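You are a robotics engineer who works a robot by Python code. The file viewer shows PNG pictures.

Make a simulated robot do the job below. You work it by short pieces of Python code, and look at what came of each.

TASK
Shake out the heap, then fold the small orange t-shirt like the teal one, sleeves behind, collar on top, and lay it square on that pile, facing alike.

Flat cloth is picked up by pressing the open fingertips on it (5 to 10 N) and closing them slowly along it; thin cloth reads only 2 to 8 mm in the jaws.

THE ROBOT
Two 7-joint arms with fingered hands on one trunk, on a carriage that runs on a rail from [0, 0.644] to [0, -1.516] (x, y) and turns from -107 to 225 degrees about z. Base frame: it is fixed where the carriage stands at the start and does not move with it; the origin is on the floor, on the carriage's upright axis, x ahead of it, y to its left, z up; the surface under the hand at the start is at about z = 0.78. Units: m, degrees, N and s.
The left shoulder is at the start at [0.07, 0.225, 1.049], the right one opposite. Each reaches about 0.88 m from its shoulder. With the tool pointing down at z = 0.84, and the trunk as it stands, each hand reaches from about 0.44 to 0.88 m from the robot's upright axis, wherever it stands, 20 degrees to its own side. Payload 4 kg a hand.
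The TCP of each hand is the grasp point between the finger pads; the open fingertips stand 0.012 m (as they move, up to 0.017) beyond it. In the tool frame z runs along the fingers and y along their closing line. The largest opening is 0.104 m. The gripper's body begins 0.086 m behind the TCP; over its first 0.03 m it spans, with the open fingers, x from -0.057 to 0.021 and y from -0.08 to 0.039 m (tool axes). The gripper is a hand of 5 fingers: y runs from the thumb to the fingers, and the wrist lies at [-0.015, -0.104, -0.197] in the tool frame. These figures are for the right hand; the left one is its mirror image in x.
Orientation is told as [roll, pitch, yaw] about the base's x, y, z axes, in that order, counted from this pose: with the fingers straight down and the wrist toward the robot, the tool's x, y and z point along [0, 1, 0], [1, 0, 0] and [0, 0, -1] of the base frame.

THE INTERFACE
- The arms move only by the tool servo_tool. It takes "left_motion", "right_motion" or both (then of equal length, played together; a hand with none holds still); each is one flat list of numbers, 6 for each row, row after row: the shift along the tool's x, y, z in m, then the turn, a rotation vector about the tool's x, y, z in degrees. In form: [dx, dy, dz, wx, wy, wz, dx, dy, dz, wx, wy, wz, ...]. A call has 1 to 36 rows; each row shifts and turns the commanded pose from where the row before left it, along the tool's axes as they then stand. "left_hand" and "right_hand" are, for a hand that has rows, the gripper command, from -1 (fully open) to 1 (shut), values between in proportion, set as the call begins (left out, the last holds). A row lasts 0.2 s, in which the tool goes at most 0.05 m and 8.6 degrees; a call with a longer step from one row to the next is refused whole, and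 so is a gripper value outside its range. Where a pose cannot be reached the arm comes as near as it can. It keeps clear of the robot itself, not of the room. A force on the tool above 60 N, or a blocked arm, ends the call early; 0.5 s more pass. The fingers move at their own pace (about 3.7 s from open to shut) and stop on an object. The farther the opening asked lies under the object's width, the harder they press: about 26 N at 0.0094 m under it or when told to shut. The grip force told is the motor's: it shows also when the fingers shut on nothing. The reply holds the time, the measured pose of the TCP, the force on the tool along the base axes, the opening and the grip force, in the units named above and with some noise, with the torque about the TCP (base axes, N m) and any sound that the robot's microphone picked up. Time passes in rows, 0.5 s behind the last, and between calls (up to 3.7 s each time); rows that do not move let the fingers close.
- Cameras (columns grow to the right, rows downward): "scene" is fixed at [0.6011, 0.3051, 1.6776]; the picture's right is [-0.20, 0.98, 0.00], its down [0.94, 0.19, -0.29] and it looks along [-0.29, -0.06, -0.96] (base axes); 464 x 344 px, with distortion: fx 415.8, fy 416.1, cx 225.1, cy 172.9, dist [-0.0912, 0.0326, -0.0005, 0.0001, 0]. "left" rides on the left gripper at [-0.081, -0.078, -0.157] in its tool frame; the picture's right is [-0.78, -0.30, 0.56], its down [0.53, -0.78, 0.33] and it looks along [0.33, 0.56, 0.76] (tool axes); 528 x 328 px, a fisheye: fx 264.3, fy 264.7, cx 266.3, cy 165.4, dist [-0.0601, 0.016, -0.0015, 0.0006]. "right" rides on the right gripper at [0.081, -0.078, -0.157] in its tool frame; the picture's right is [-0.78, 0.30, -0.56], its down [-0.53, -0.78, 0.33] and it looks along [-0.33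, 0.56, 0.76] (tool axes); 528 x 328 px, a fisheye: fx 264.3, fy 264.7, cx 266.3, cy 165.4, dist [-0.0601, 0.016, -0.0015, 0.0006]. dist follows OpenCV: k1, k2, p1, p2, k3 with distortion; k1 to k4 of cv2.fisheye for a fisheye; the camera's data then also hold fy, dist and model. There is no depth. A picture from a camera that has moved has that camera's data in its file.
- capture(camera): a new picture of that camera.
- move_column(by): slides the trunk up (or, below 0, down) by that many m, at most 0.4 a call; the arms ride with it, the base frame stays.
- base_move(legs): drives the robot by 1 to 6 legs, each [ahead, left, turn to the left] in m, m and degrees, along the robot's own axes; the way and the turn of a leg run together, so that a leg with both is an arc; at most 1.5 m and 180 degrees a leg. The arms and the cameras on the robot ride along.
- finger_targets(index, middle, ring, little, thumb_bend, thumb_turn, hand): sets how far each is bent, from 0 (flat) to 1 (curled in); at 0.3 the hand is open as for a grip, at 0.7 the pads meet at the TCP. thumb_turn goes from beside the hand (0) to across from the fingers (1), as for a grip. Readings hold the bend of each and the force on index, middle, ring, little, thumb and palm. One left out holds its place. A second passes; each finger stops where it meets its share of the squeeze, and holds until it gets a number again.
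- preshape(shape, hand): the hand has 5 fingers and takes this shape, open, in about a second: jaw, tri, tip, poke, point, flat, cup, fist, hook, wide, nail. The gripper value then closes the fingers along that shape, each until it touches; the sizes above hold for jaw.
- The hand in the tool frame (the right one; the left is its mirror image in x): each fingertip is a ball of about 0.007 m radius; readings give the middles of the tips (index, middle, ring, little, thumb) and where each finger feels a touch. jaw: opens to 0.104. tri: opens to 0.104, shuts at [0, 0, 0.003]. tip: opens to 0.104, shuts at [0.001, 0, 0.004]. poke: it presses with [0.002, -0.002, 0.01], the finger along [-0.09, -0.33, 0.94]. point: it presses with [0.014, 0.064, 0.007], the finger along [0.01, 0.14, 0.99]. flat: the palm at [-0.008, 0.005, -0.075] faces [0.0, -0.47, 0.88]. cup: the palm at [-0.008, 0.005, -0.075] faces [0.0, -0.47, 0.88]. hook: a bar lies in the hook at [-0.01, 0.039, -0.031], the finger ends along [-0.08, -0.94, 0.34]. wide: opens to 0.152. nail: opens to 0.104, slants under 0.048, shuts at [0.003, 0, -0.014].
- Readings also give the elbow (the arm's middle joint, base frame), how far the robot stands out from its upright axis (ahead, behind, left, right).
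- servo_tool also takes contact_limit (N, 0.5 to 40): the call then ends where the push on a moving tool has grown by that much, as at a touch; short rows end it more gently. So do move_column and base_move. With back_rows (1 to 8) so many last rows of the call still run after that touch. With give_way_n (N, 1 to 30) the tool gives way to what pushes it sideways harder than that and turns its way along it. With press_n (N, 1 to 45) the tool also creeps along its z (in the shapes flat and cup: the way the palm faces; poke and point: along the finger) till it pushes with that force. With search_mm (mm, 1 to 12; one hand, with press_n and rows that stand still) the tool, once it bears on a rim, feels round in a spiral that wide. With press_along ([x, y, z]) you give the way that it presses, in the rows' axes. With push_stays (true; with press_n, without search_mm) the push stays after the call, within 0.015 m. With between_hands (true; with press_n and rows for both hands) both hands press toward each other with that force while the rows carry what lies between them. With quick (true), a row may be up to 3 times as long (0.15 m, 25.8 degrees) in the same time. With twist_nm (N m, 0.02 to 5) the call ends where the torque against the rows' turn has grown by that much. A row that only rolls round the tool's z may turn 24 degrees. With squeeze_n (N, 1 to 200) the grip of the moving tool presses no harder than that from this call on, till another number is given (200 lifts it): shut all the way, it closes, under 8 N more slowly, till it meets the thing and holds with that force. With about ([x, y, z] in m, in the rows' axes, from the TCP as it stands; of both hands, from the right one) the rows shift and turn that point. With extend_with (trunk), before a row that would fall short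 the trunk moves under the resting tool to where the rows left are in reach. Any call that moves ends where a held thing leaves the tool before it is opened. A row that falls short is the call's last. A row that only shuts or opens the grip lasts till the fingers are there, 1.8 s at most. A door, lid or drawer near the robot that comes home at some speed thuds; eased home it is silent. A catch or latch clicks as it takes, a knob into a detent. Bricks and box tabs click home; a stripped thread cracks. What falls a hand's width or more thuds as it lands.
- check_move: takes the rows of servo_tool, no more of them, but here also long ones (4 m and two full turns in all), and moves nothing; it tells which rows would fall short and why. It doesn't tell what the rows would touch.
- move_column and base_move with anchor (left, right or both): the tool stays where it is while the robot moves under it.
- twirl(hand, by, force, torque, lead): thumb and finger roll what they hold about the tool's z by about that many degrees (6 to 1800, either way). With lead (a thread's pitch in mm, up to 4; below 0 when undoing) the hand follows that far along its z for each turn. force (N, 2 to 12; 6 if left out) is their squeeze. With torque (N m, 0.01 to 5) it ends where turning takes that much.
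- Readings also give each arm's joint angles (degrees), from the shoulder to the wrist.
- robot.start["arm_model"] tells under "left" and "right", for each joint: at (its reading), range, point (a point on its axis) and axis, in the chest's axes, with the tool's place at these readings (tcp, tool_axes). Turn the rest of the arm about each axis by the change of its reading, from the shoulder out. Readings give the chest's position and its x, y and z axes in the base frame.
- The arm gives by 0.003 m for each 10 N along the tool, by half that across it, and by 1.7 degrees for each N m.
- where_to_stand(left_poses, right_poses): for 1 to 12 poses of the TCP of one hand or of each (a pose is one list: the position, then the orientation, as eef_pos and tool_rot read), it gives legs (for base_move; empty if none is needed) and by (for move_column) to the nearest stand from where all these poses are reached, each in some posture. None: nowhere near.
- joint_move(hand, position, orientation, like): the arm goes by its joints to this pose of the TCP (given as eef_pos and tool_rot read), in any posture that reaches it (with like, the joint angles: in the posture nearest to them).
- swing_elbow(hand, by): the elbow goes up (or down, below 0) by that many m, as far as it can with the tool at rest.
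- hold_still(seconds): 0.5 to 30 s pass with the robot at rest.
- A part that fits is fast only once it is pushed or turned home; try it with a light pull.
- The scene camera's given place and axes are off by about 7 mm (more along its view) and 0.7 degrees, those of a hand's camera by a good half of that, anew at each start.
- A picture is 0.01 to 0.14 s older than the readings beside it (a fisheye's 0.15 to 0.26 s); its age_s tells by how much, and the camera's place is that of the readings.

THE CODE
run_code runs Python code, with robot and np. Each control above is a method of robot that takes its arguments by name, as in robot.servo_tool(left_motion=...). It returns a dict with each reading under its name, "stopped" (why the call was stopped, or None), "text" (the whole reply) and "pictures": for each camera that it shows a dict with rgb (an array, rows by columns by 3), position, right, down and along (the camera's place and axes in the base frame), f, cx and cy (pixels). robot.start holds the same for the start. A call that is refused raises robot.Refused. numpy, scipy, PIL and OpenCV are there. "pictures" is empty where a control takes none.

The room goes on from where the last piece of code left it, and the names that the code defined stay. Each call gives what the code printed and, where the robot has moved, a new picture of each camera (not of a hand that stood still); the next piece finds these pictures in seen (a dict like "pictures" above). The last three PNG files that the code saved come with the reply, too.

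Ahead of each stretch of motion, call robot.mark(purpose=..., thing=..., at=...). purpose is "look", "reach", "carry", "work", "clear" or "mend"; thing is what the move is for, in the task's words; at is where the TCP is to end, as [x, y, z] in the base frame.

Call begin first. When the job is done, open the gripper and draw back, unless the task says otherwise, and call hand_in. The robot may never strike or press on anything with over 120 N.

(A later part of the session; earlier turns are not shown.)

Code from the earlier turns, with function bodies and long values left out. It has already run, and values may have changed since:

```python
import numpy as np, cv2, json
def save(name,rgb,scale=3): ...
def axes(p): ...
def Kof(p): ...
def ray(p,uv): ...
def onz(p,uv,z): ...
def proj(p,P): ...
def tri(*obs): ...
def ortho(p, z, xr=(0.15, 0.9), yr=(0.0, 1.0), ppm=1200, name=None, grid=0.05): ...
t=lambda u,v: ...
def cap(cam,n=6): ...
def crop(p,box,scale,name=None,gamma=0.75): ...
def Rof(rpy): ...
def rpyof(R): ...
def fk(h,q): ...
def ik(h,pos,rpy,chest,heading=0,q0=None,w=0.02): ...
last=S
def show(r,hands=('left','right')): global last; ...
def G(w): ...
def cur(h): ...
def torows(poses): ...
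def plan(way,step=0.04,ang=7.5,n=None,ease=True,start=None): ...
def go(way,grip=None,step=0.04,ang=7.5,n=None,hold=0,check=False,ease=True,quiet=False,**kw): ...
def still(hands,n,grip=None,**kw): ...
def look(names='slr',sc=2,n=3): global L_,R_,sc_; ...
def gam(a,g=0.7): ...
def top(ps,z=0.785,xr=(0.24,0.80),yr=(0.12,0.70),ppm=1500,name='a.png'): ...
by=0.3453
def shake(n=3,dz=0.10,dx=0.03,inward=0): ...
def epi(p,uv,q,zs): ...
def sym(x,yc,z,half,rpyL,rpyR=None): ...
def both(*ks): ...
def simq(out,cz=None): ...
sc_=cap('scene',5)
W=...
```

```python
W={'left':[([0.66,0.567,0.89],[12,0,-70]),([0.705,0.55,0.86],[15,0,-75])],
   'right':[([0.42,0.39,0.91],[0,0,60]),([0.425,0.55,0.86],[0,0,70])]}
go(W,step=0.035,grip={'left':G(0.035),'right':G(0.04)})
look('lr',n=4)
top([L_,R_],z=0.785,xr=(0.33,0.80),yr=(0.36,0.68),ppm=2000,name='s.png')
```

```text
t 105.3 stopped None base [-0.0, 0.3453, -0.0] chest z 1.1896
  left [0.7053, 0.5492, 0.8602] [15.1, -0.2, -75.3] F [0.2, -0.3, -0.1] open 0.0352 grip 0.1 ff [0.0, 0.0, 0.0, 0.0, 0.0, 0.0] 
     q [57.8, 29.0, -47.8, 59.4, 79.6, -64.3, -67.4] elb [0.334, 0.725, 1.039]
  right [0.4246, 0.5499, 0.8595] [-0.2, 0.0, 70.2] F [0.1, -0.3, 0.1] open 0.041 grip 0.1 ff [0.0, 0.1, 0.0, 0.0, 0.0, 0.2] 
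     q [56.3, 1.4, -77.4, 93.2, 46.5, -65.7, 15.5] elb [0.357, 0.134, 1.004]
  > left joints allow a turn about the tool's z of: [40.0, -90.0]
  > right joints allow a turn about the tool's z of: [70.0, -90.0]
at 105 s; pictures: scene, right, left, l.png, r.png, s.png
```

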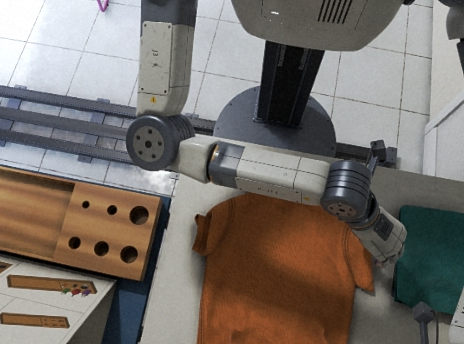

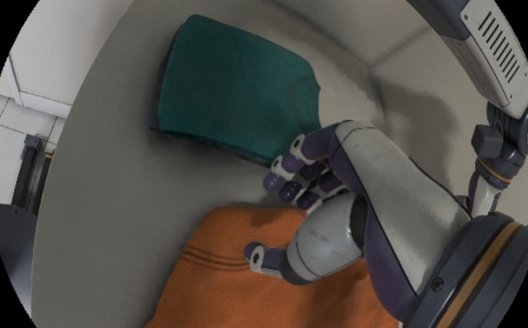

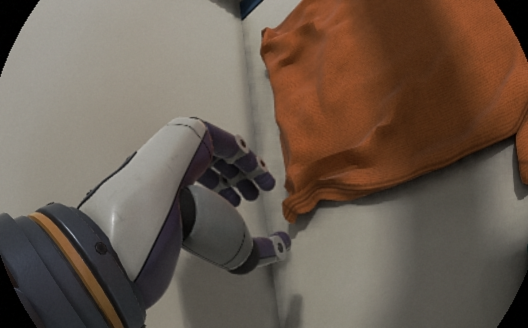

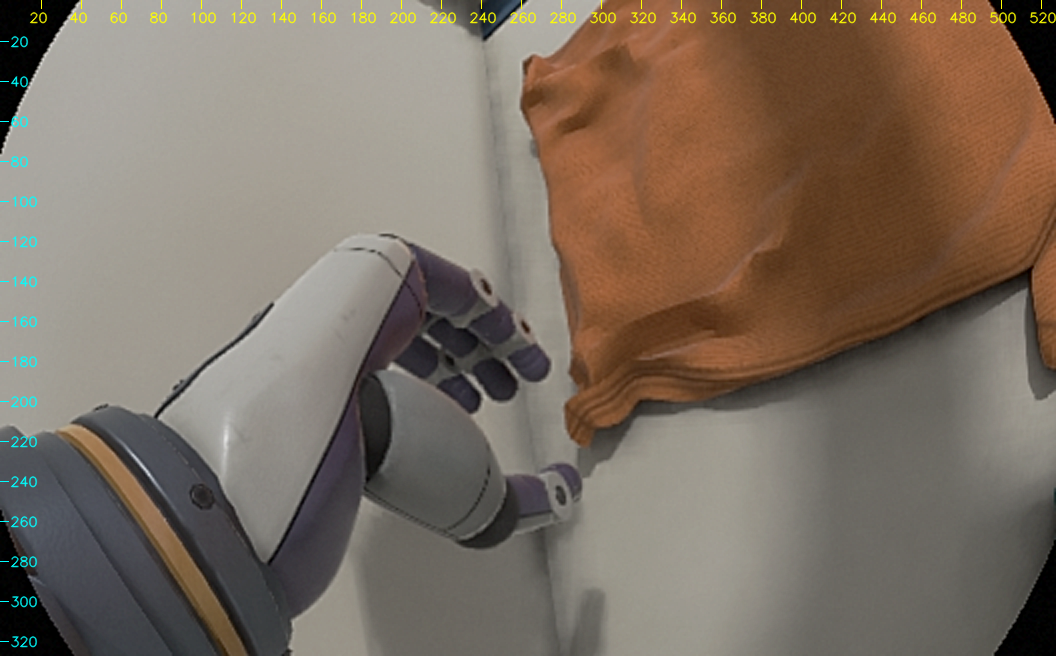

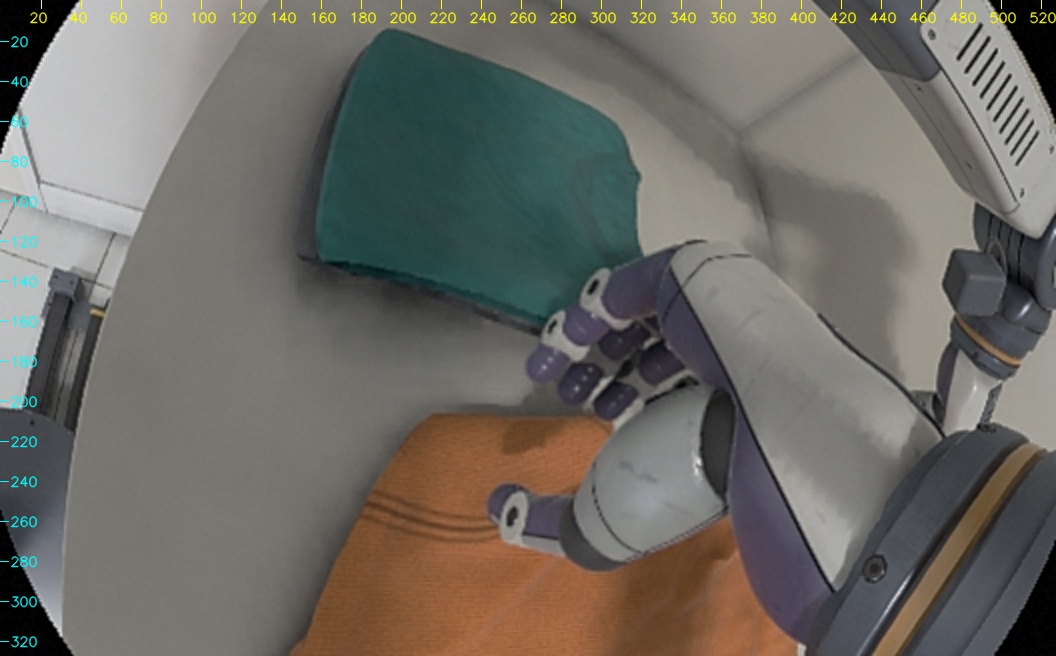

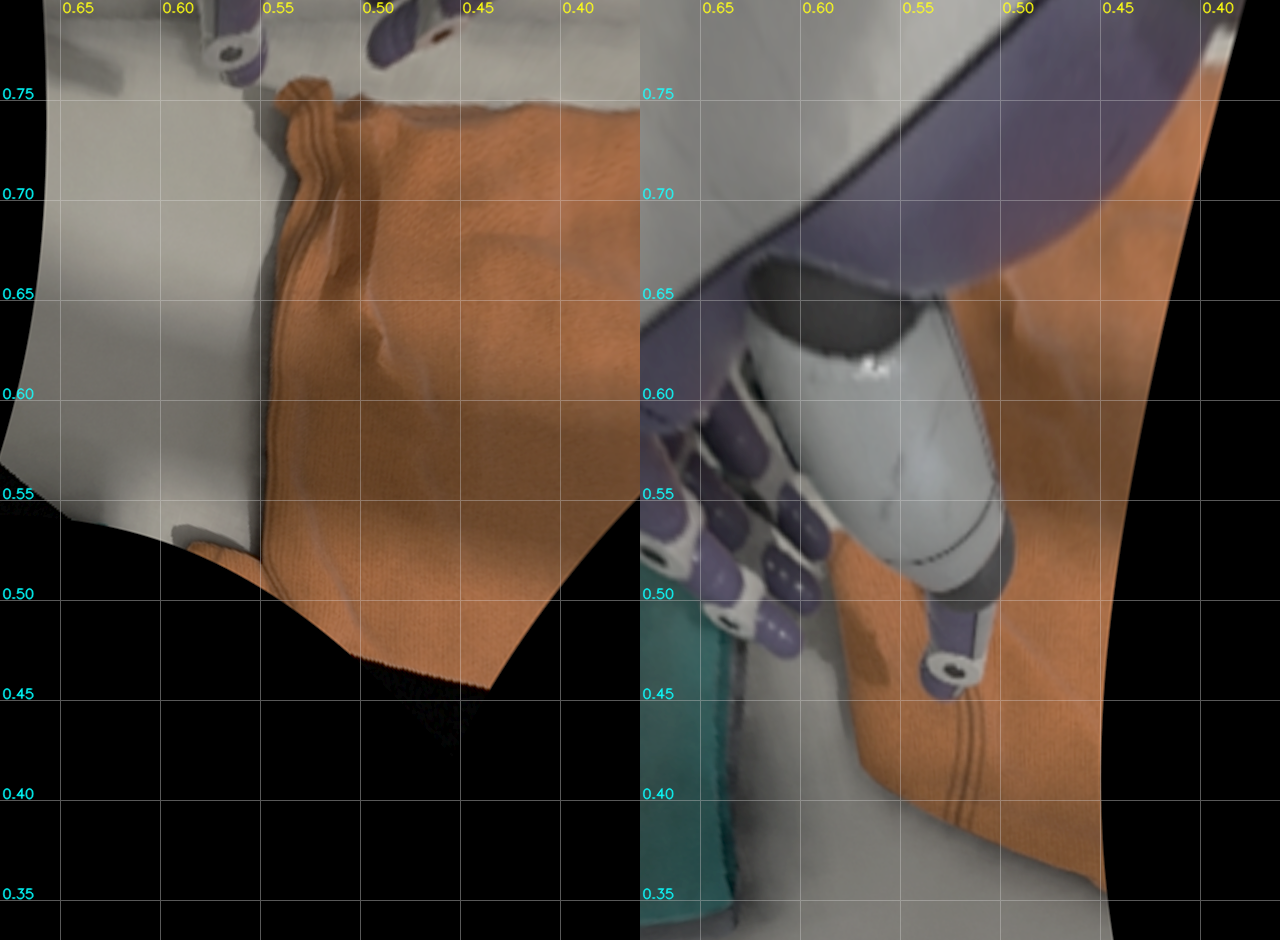

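```python
def pinch(hands,shift=None,n_press=5,n_close=8,force=6,n_shift=5):
    r=still(hands,n_press,press_n=force)
    a={}
    for h in hands:
        R=Rof(cur(h)[1]);d=R.T@np.array(shift[h] if shift else [0,0,0.])/n_shift
        a[h+'_motion']=[float(x) for x in (list(d)+[0,0,0])*n_shift+[0]*6*(n_close-n_shift)];a[h+'_hand']=1
    return show(robot.servo_tool(press_n=force,**a),hands=hands)
W={'left':[([0.712,0.533,0.83],[11,0,-79]),([0.712,0.531,0.797],[10,0,-80])],
   'right':[([0.432,0.565,0.83],[0,0,82]),([0.432,0.566,0.799],[0,0,85])]}
go(W,check=True)
go(W,step=0.02,grip={'left':G(0.027),'right':G(0.031)})
look('lr')
```

```text
3 rows every row is in reach
left fingertips at the last pose, as now bent (base frame): [[0.711, 0.507, 0.792], [0.727, 0.51, 0.794], [0.742, 0.51, 0.801], [0.756, 0.512, 0.816], [0.708, 0.556, 0.794]]
right fingertips at the last pose, as now bent (base frame): [[0.428, 0.595, 0.795], [0.445, 0.592, 0.795], [0.461, 0.592, 0.798], [0.477, 0.592, 0.811], [0.429, 0.538, 0.796]]
t 106.6 stopped None base [-0.0, 0.3453, -0.0] chest z 1.1896
  left [0.7118, 0.5307, 0.797] [10.1, 0.2, -79.7] F [0.2, 0.0, 0.0] open 0.0266 grip 0.1 ff [0.0, 0.0, 0.1, 0.0, 0.1, 0.1] 
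     q [59.8, 18.8, -47.5, 37.7, 82.9, -65.9, -82.4] elb [0.358, 0.668, 1.037]
  right [0.432, 0.5658, 0.7991] [0.0, -0.1, 84.7] F [0.1, 0.1, -0.1] open 0.0322 grip 0.0 ff [0.0, 0.0, 0.1, 0.0, 0.0, 0.0] 
     q [54.4, -1.5, -80.1, 79.1, 58.7, -55.7, -9.5] elb [0.349, 0.152, 0.995]
  > left joints allow a turn about the tool's z of: [10.0, -100.0]
  > right joints allow a turn about the tool's z of: [70.0, -50.0]
at 107 s; pictures: scene, right, left, l.png, r.png
```

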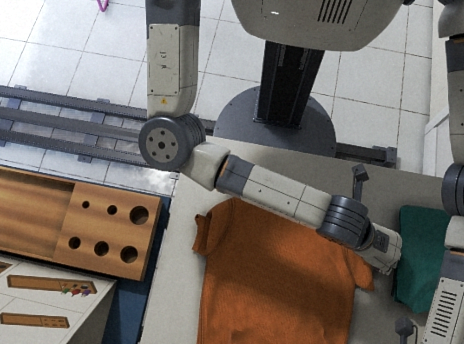

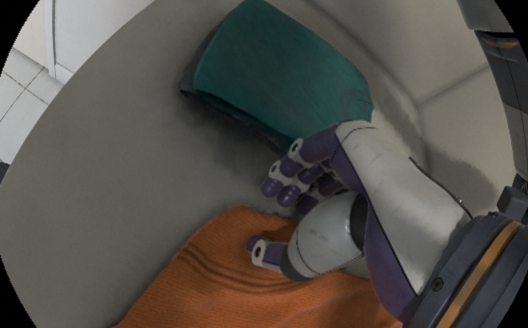

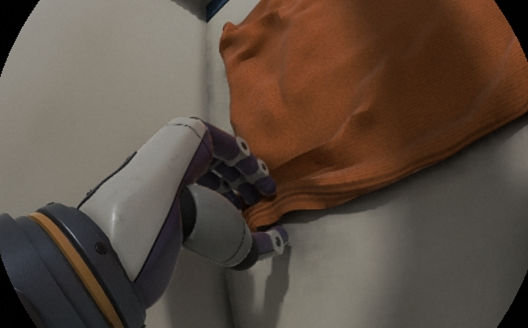

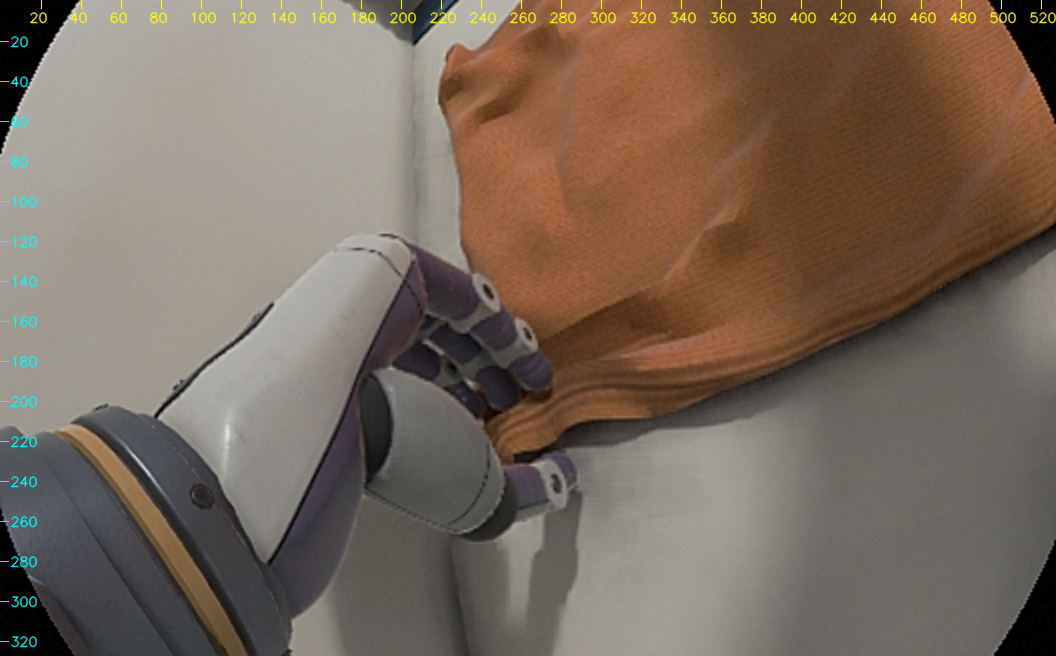

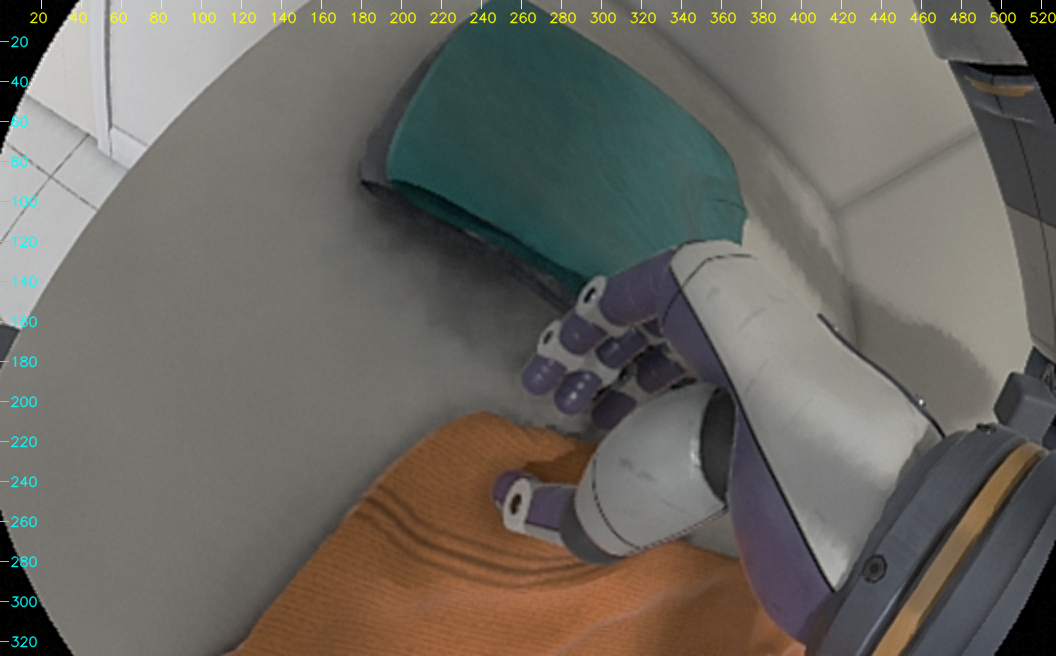

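```python
robot.mark(purpose='work',thing='orange t-shirt: pinch the left side',at=[0.712,0.522,0.793])
pinch(('left','right'),shift={'left':[-0.001,-0.008,0],'right':[0,-0.010,0]},n_close=7)
look('lr')
```

```text
t 108.2 stopped None base [-0.0, 0.3453, -0.0] chest z 1.1896
  left [0.7125, 0.5305, 0.7933] [10.2, -0.1, -79.7] F [0.3, 0.5, 5.3] open 0.0258 grip 0.0 ff [0.0, 0.0, 0.0, 0.1, 0.1, 0.0] 
     q [59.9, 18.0, -47.1, 35.7, 83.2, -65.5, -84.0] elb [0.36, 0.664, 1.037]
  right [0.4307, 0.5662, 0.794] [-0.1, -0.1, 84.7] F [0.7, -0.1, 7.1] open 0.0323 grip 0.2 ff [0.0, 0.0, 0.1, 0.0, 0.0, 0.0] 
     q [53.9, -1.7, -80.4, 78.4, 58.4, -55.2, -9.8] elb [0.347, 0.153, 0.992]
  > left joints allow a turn about the tool's z of: [10.0, -90.0]
  > right joints allow a turn about the tool's z of: [70.0, -50.0]
t 110.2 stopped None base [-0.0, 0.3454, -0.0] chest z 1.1896
  left [0.7118, 0.5231, 0.7927] [10.3, 0.1, -79.7] F [0.7, 0.3, 5.0] open 0.0 grip 25.9 ff [0.0, 0.0, 0.0, 0.0, 0.0, 0.1] 
     q [59.7, 17.6, -47.4, 36.6, 82.5, -65.1, -82.8] elb [0.36, 0.662, 1.035]
  right [0.4307, 0.5573, 0.7949] [-0.1, -0.3, 84.7] F [0.4, -0.7, 7.0] open 0.0 grip 25.6 ff [0.0, 0.1, 0.1, 0.1, 0.0, 0.0] 
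     q [53.7, -0.1, -80.1, 80.3, 58.5, -55.3, -9.8] elb [0.347, 0.143, 0.991]
  > left joints allow a turn about the tool's z of: [10.0, -100.0]
  > right joints allow a turn about the tool's z of: [70.0, -60.0]
at 111 s; pictures: scene, right, left, l.png, r.png
```

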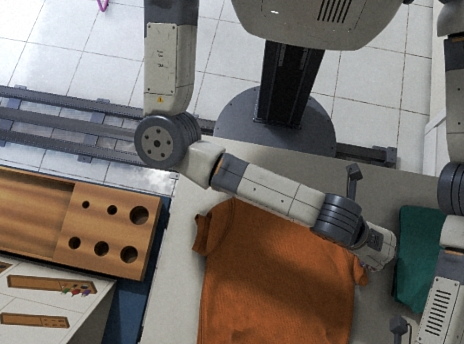

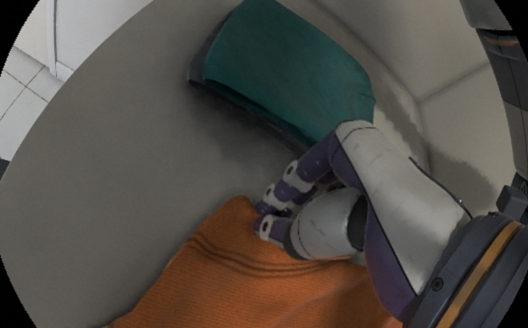

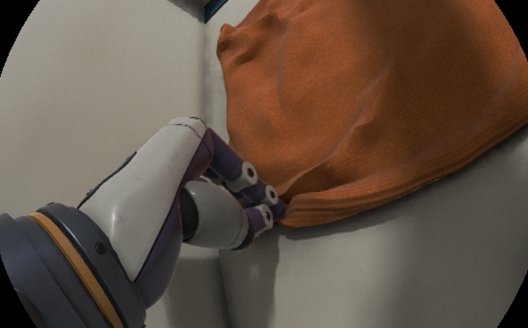

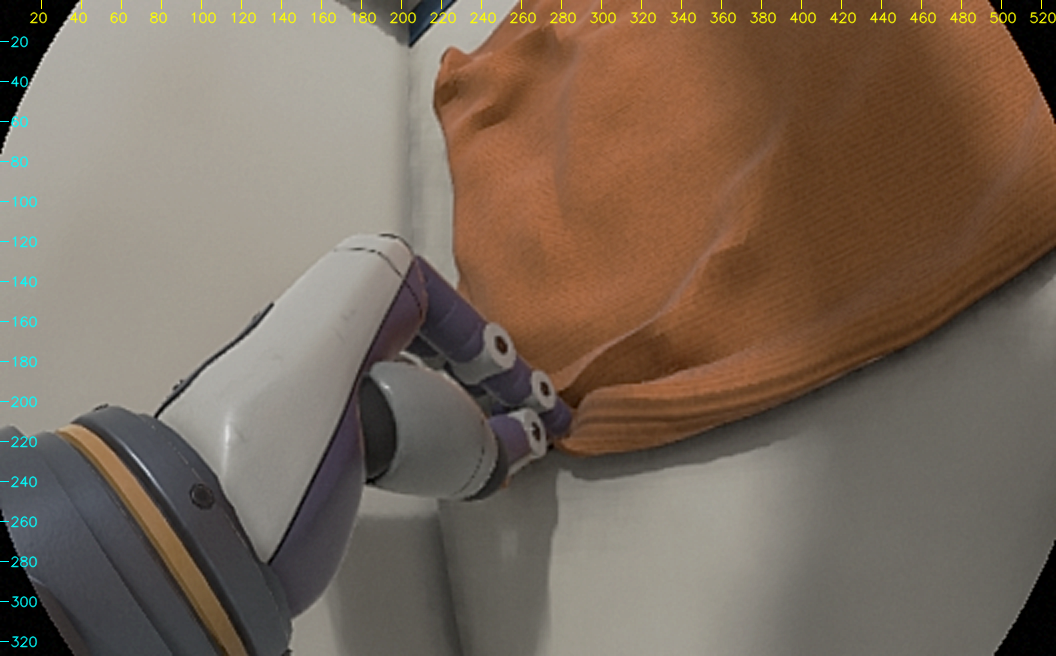

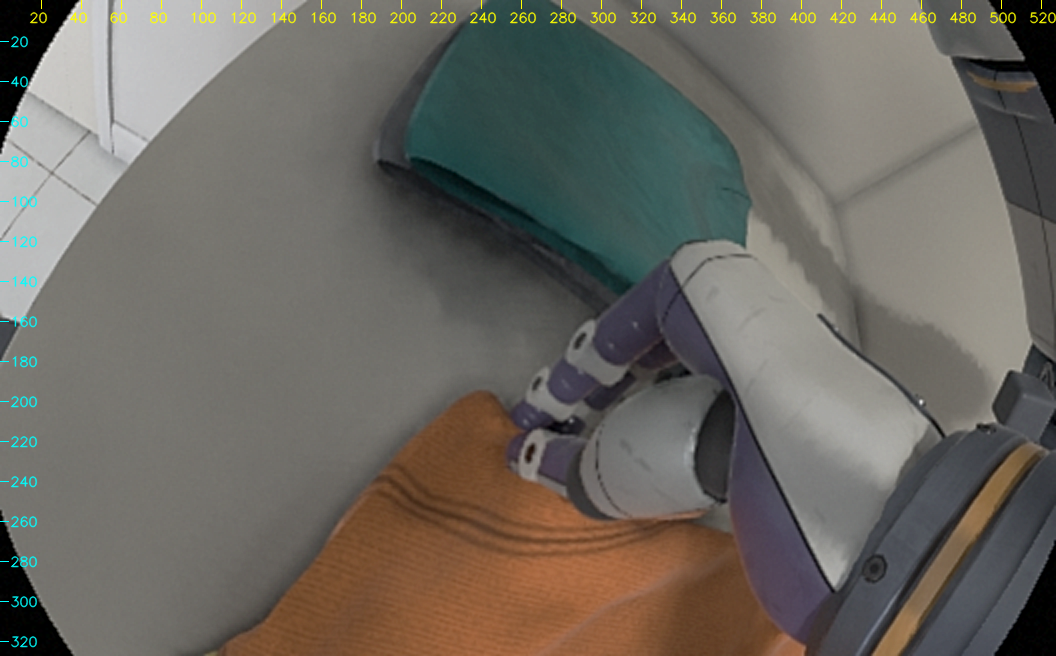

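```python
print(last['left_fingertips'],last['right_fingertips'])
robot.mark(purpose='work',thing='orange t-shirt: fold the left side over the back',at=[0.712,0.447,0.807])
W={'left':[([0.712,0.515,0.825],[11,3,-80])],'right':[([0.431,0.545,0.835],[0,-3,85])]}
go(W,step=0.012)
look('lr')
```

```text
[[-0.0077, -0.0013, 0.0031], [0.0079, 0.0049, 0.0057], [0.0272, -0.0005, 0.0], [0.0432, 0.0013, -0.0114], [0.0007, -0.0023, 0.0018]] [[0.0056, 0.0037, 0.0047], [-0.0105, 0.0025, 0.0056], [-0.0266, 0.0008, 0.0015], [-0.043, 0.0011, -0.0115], [-0.0003, -0.0091, 0.0036]]
t 111.8 stopped None base [-0.0, 0.3453, -0.0] chest z 1.1895
  left [0.7119, 0.5157, 0.8211] [10.6, 2.8, -80.1] F [0.3, 0.1, -0.2] open 0.0 grip 25.6 ff [0.0, 0.1, 0.0, 0.0, 0.1, 0.0] 
     q [61.0, 19.0, -49.1, 43.2, 79.3, -67.4, -75.9] elb [0.3609, 0.67, 1.043]
  right [0.4326, 0.5439, 0.8307] [0.5, -2.8, 85.1] F [0.2, 0.2, -0.1] open 0.0 grip 25.6 ff [0.1, 0.0, 0.1, 0.0, 0.1, 0.0] 
     q [55.1, 3.6, -77.3, 86.7, 60.8, -57.0, -9.2] elb [0.353, 0.121, 0.998]
  > left joints allow a turn about the tool's z of: [20.0, -90.0]
  > right joints allow a turn about the tool's z of: [80.0, -70.0]
at 112 s; pictures: scene, right, left, l.png, r.png
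```

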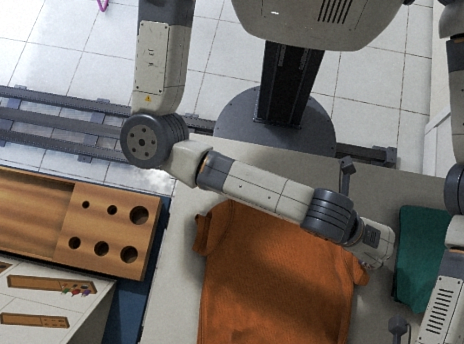

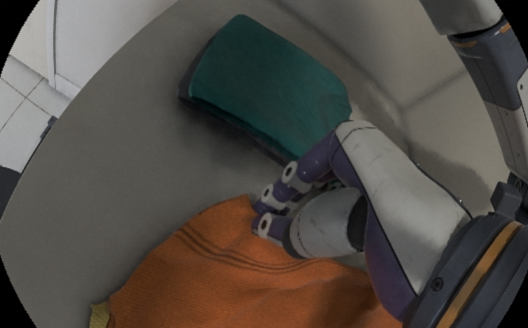

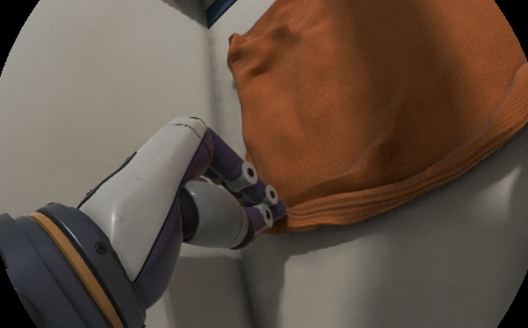

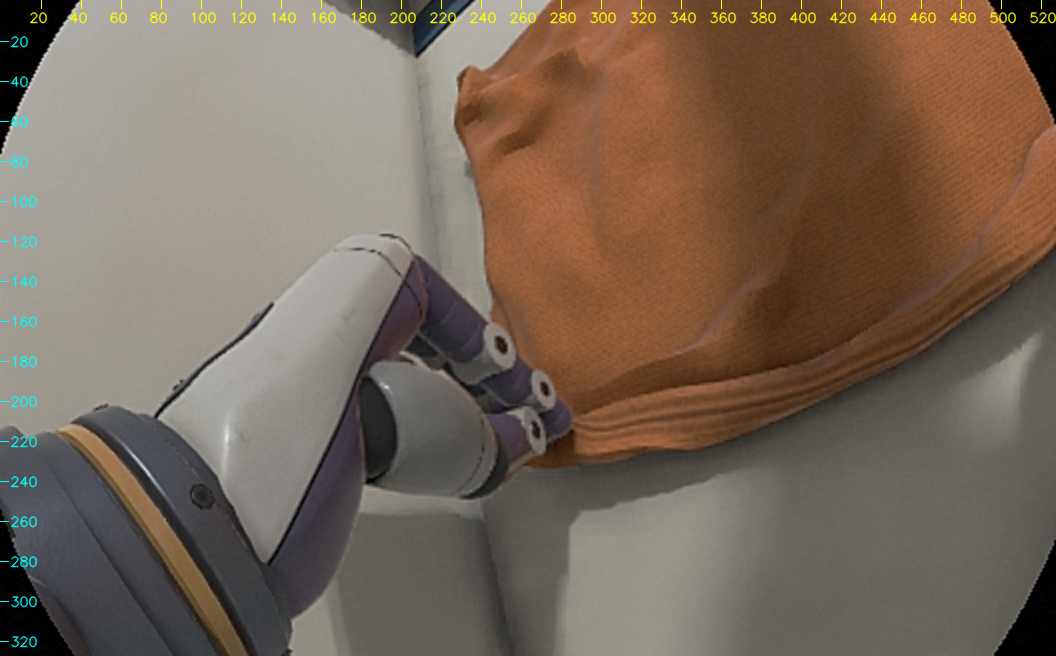

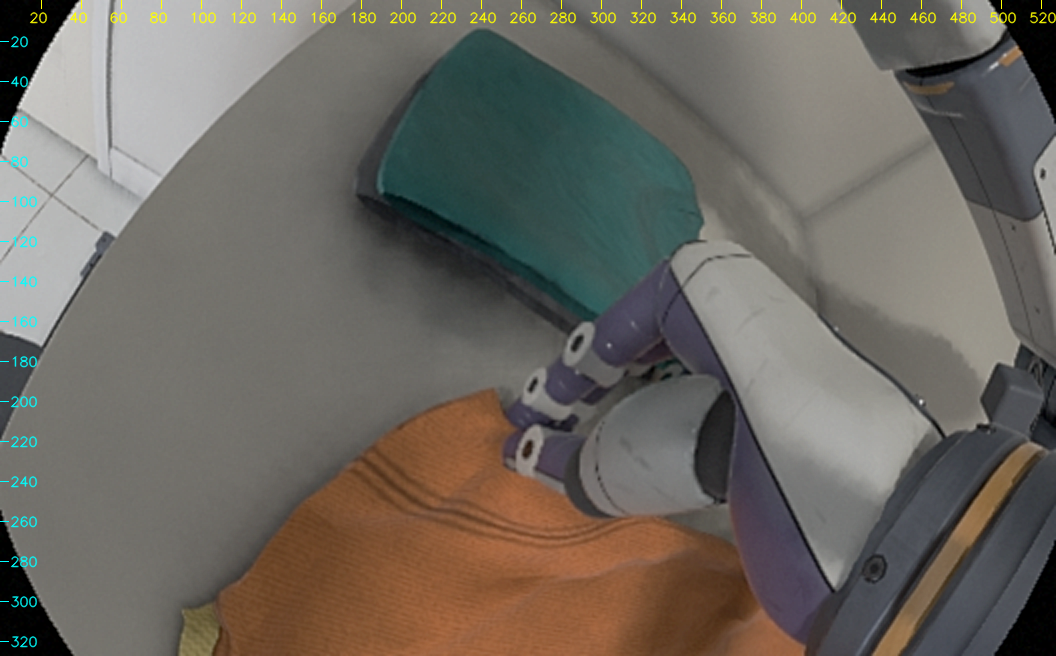

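```python
W={'left':[([0.712,0.492,0.84],[12,10,-80]),([0.712,0.463,0.831],[13,20,-80]),([0.712,0.445,0.812],[14,26,-80])],
   'right':[([0.431,0.51,0.862],[0,-13,85]),([0.431,0.465,0.848],[0,-26,85]),([0.431,0.438,0.818],[0,-35,85])]}
go(W,check=True,step=0.015)
go(W,step=0.015)
look()
```

```text
10 rows every row is in reach
left fingertips at the last pose, as now bent (base frame): [[0.706, 0.447, 0.807], [0.724, 0.444, 0.806], [0.738, 0.448, 0.817], [0.752, 0.441, 0.83], [0.714, 0.447, 0.81]]
right fingertips at the last pose, as now bent (base frame): [[0.426, 0.446, 0.817], [0.438, 0.444, 0.816], [0.458, 0.436, 0.817], [0.473, 0.429, 0.829], [0.428, 0.435, 0.811]]
t 114.6 stopped None base [-0.0, 0.3453, -0.0] chest z 1.1894
  left [0.7119, 0.4458, 0.8113] [14.1, 26.4, -80.1] F [0.6, 0.0, 0.0] open 0.0 grip 26.3 ff [0.0, 0.1, 0.0, 0.0, 0.1, 0.0] 
     q [67.8, 4.0, -63.7, 35.7, 59.9, -69.5, -60.4] elb [0.388, 0.579, 1.069]
  right [0.4313, 0.4378, 0.818] [-0.5, -35.0, 85.2] F [-0.2, 0.7, 0.9] open 0.0 grip 26.0 ff [0.1, 0.0, 0.1, 0.0, 0.0, 0.0] 
     q [34.1, 29.2, -64.9, 98.4, 97.7, -30.5, -59.8] elb [0.2501, -0.028, 0.941]
  > left joints allow a turn about the tool's z of: [10.0, -130.0]
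  > right joints allow a turn about the tool's z of: [10.0, -270.0]
at 117 s; pictures: scene, right, left, s.png, l.png, r.png
```

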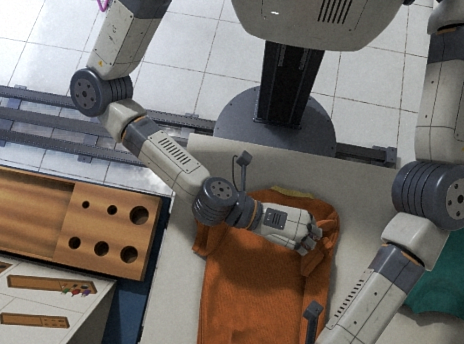

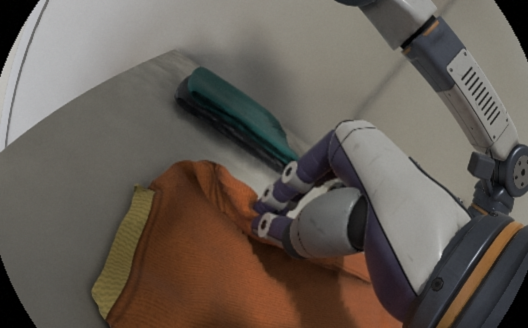

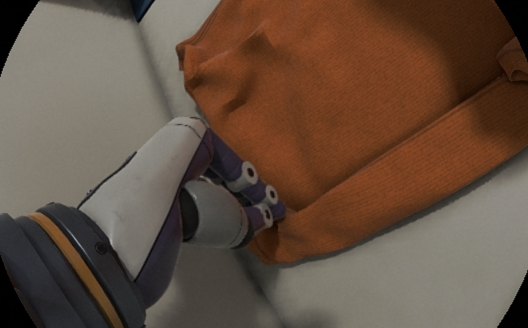

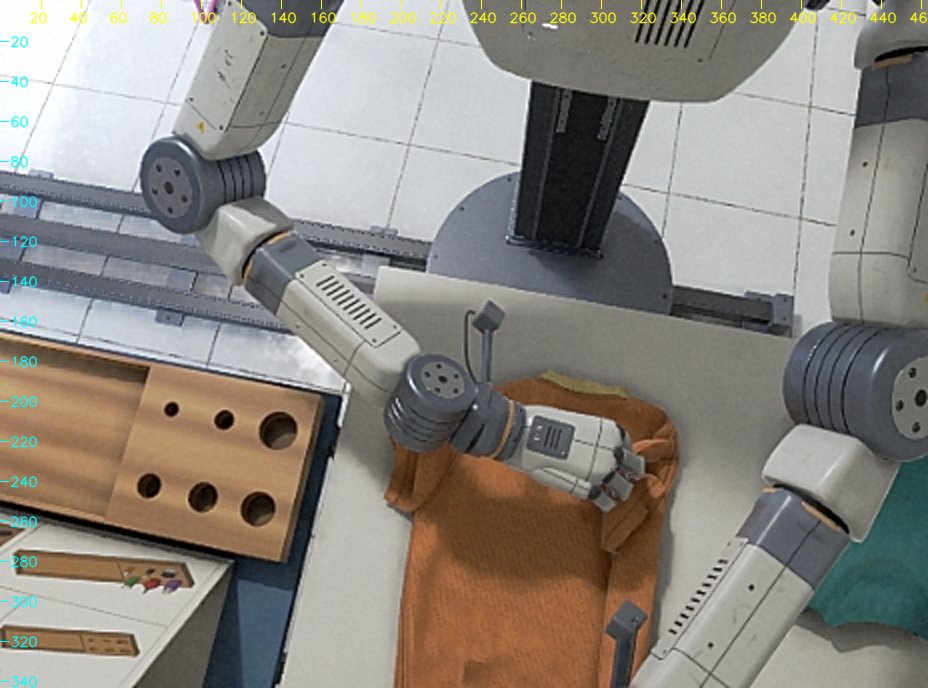

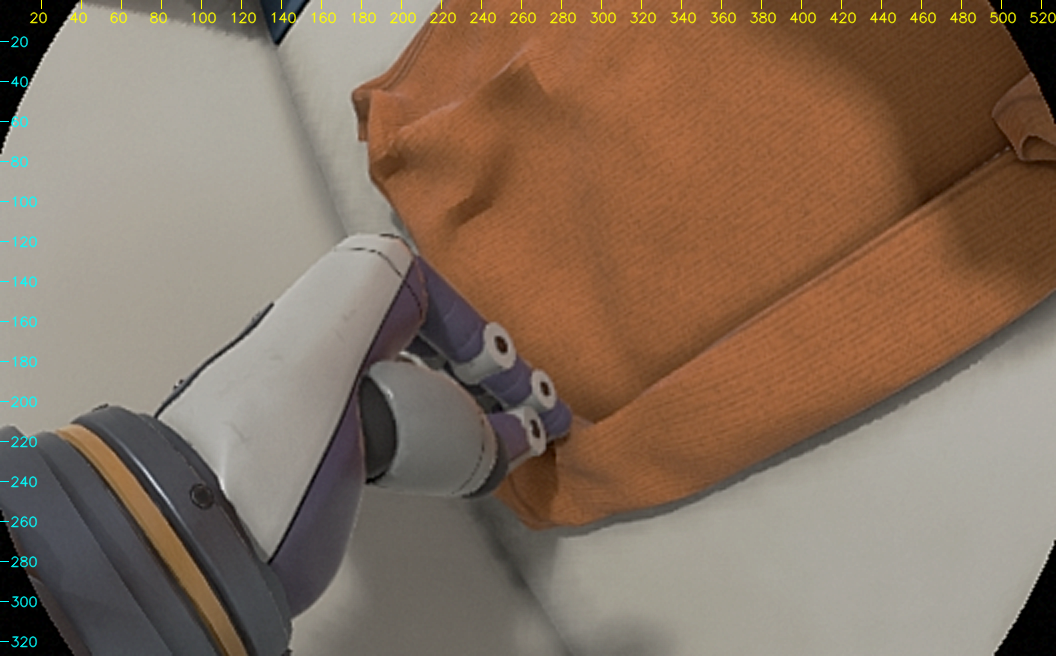

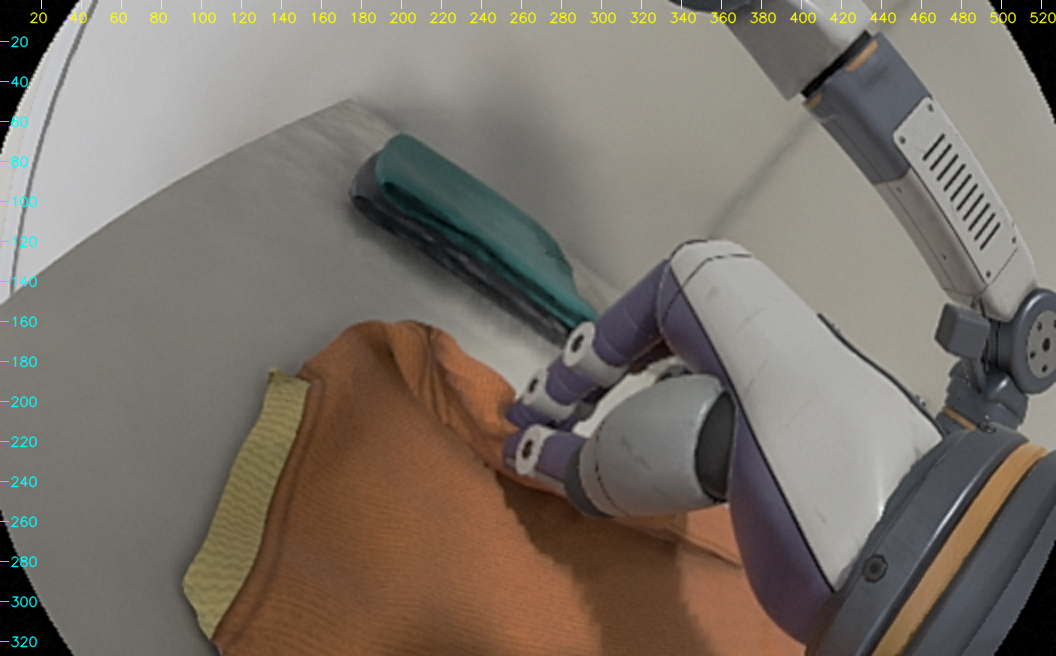

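```python
top([sc_,L_],z=0.788,xr=(0.30,0.80),yr=(0.18,0.60),ppm=1900,name='s.png')
```

```text
at 117 s; pictures: s.png
```

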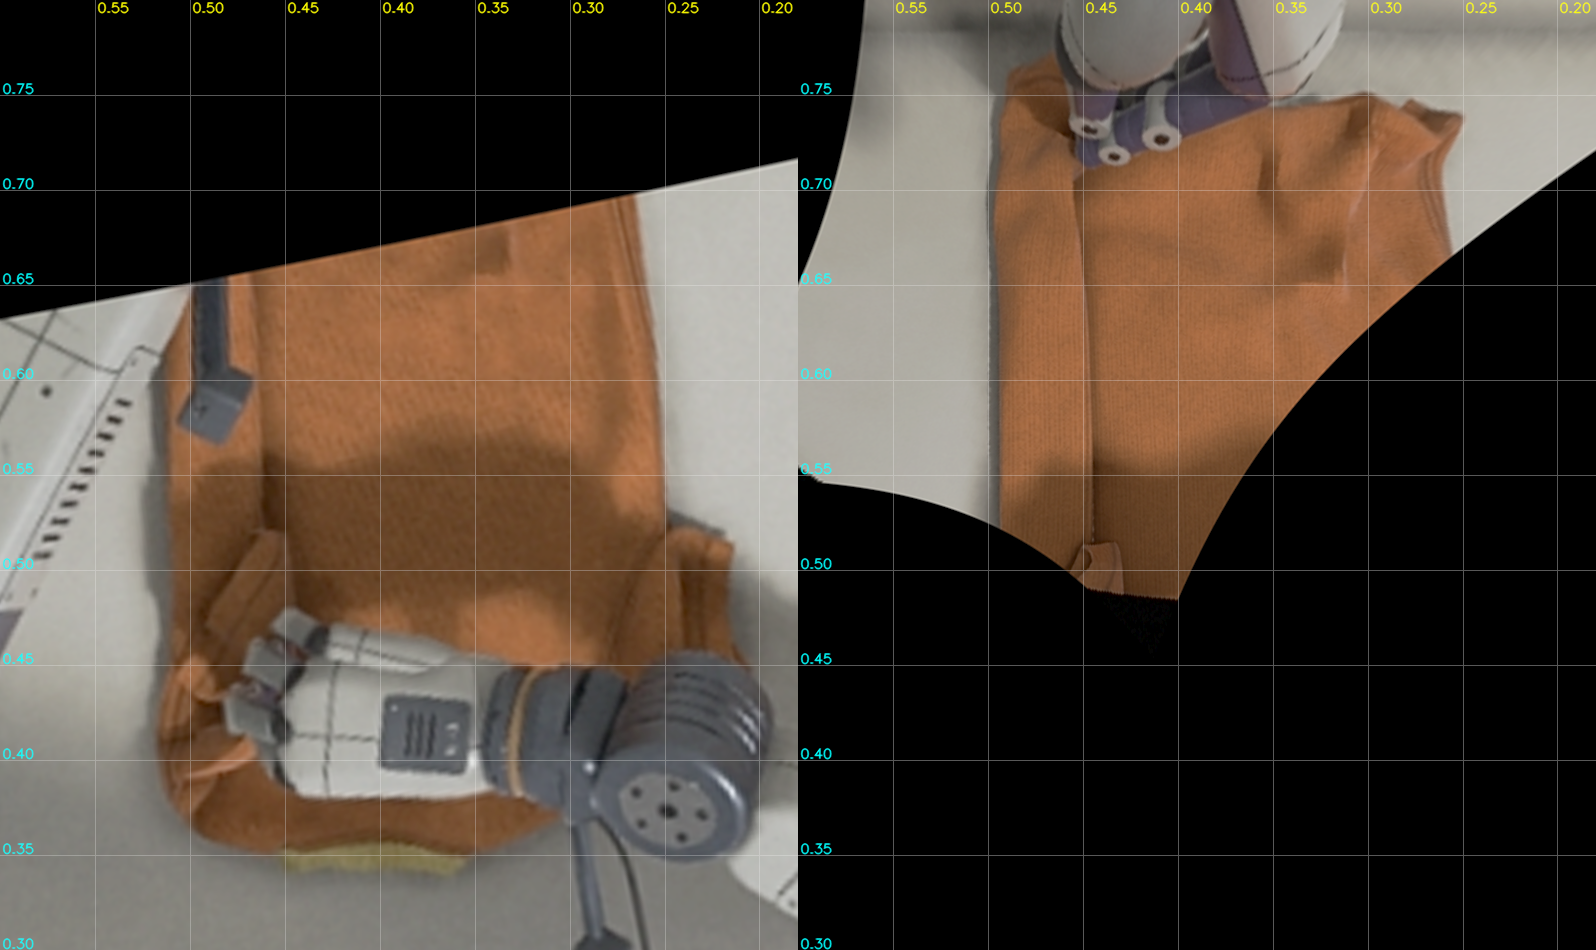

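```python
W={'left':[([0.712,0.417,0.807],[14,26,-80])],'right':[([0.431,0.408,0.815],[0,-35,85])]}
go(W,step=0.008)
robot.mark(purpose='clear',thing='orange t-shirt: let go of the left flap',at=[0.70,0.41,0.86])
still(('left','right'),4,grip={'left':G(0.03),'right':G(0.03)})
W={'left':[([0.708,0.408,0.83],[14,22,-80]),([0.70,0.41,0.87],[14,12,-76])],'right':[([0.431,0.395,0.84],[0,-31,85]),([0.431,0.385,0.88],[0,-20,82])]}
go(W,step=0.02)
look()
```

```text
t 123.0 stopped None base [-0.0, 0.3453, -0.0] chest z 1.1894
  left [0.7125, 0.4165, 0.8076] [14.1, 25.8, -80.1] F [0.6, 0.2, -0.5] open 0.0 grip 26.2 ff [0.0, 0.0, 0.0, 0.0, 0.0, 0.0] 
     q [68.5, -0.7, -63.5, 30.4, 59.4, -67.8, -60.7] elb [0.389, 0.551, 1.073]
  right [0.4306, 0.4081, 0.8153] [0.3, -35.2, 84.7] F [-0.4, 0.6, 0.8] open 0.0 grip 26.3 ff [0.0, 0.1, 0.0, 0.0, 0.1, 0.0] 
     q [31.5, 32.7, -61.5, 99.4, 102.5, -33.2, -64.8] elb [0.235, -0.046, 0.942]
  > left joints allow a turn about the tool's z of: [0.0, -120.0]
  > right joints allow a turn about the tool's z of: [10.0, -260.0]
t 124.9 stopped None base [-0.0, 0.3453, -0.0] chest z 1.1894
  left [0.7124, 0.4165, 0.8075] [14.1, 25.8, -80.1] F [0.2, 0.2, 0.0] open 0.0291 grip 0.0 ff [0.0, 0.1, 0.0, 0.0, 0.0, 0.0] 
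     q [68.5, -0.7, -63.5, 30.4, 59.4, -67.8, -60.7] elb [0.389, 0.551, 1.073]
  right [0.4304, 0.4081, 0.8153] [0.3, -35.2, 84.7] F [-0.4, 0.4, 0.7] open 0.0294 grip 0.1 ff [0.1, 0.0, 0.0, 0.1, 0.1, 0.0] 
     q [31.5, 32.6, -61.6, 99.4, 102.5, -33.2, -64.8] elb [0.235, -0.046, 0.942]
  > left joints allow a turn about the tool's z of: [0.0, -120.0]
  > right joints allow a turn about the tool's z of: [10.0, -260.0]
t 126.2 stopped None base [-0.0, 0.3453, -0.0] chest z 1.1892
  left [0.6998, 0.4096, 0.8697] [14.1, 11.9, -75.7] F [0.2, 0.2, -0.1] open 0.0291 grip 0.0 ff [0.0, 0.1, 0.0, 0.0, 0.0, 0.0] 
     q [65.8, 12.4, -59.0, 55.6, 64.5, -68.9, -48.1] elb [0.38, 0.629, 1.061]
  right [0.4311, 0.3852, 0.8798] [0.0, -19.7, 82.2] F [0.1, 0.4, 0.5] open 0.0294 grip 0.0 ff [0.0, 0.0, 0.0, 0.1, 0.0, 0.0] 
     q [49.0, 37.6, -69.8, 112.8, 76.4, -41.1, -21.8] elb [0.288, -0.07, 1.01]
  > left joints allow a turn about the tool's z of: [30.0, -150.0]
  > right joints allow a turn about the tool's z of: [110.0, -180.0]
at 126 s; pictures: scene, right, left, s.png, l.png, r.png
```

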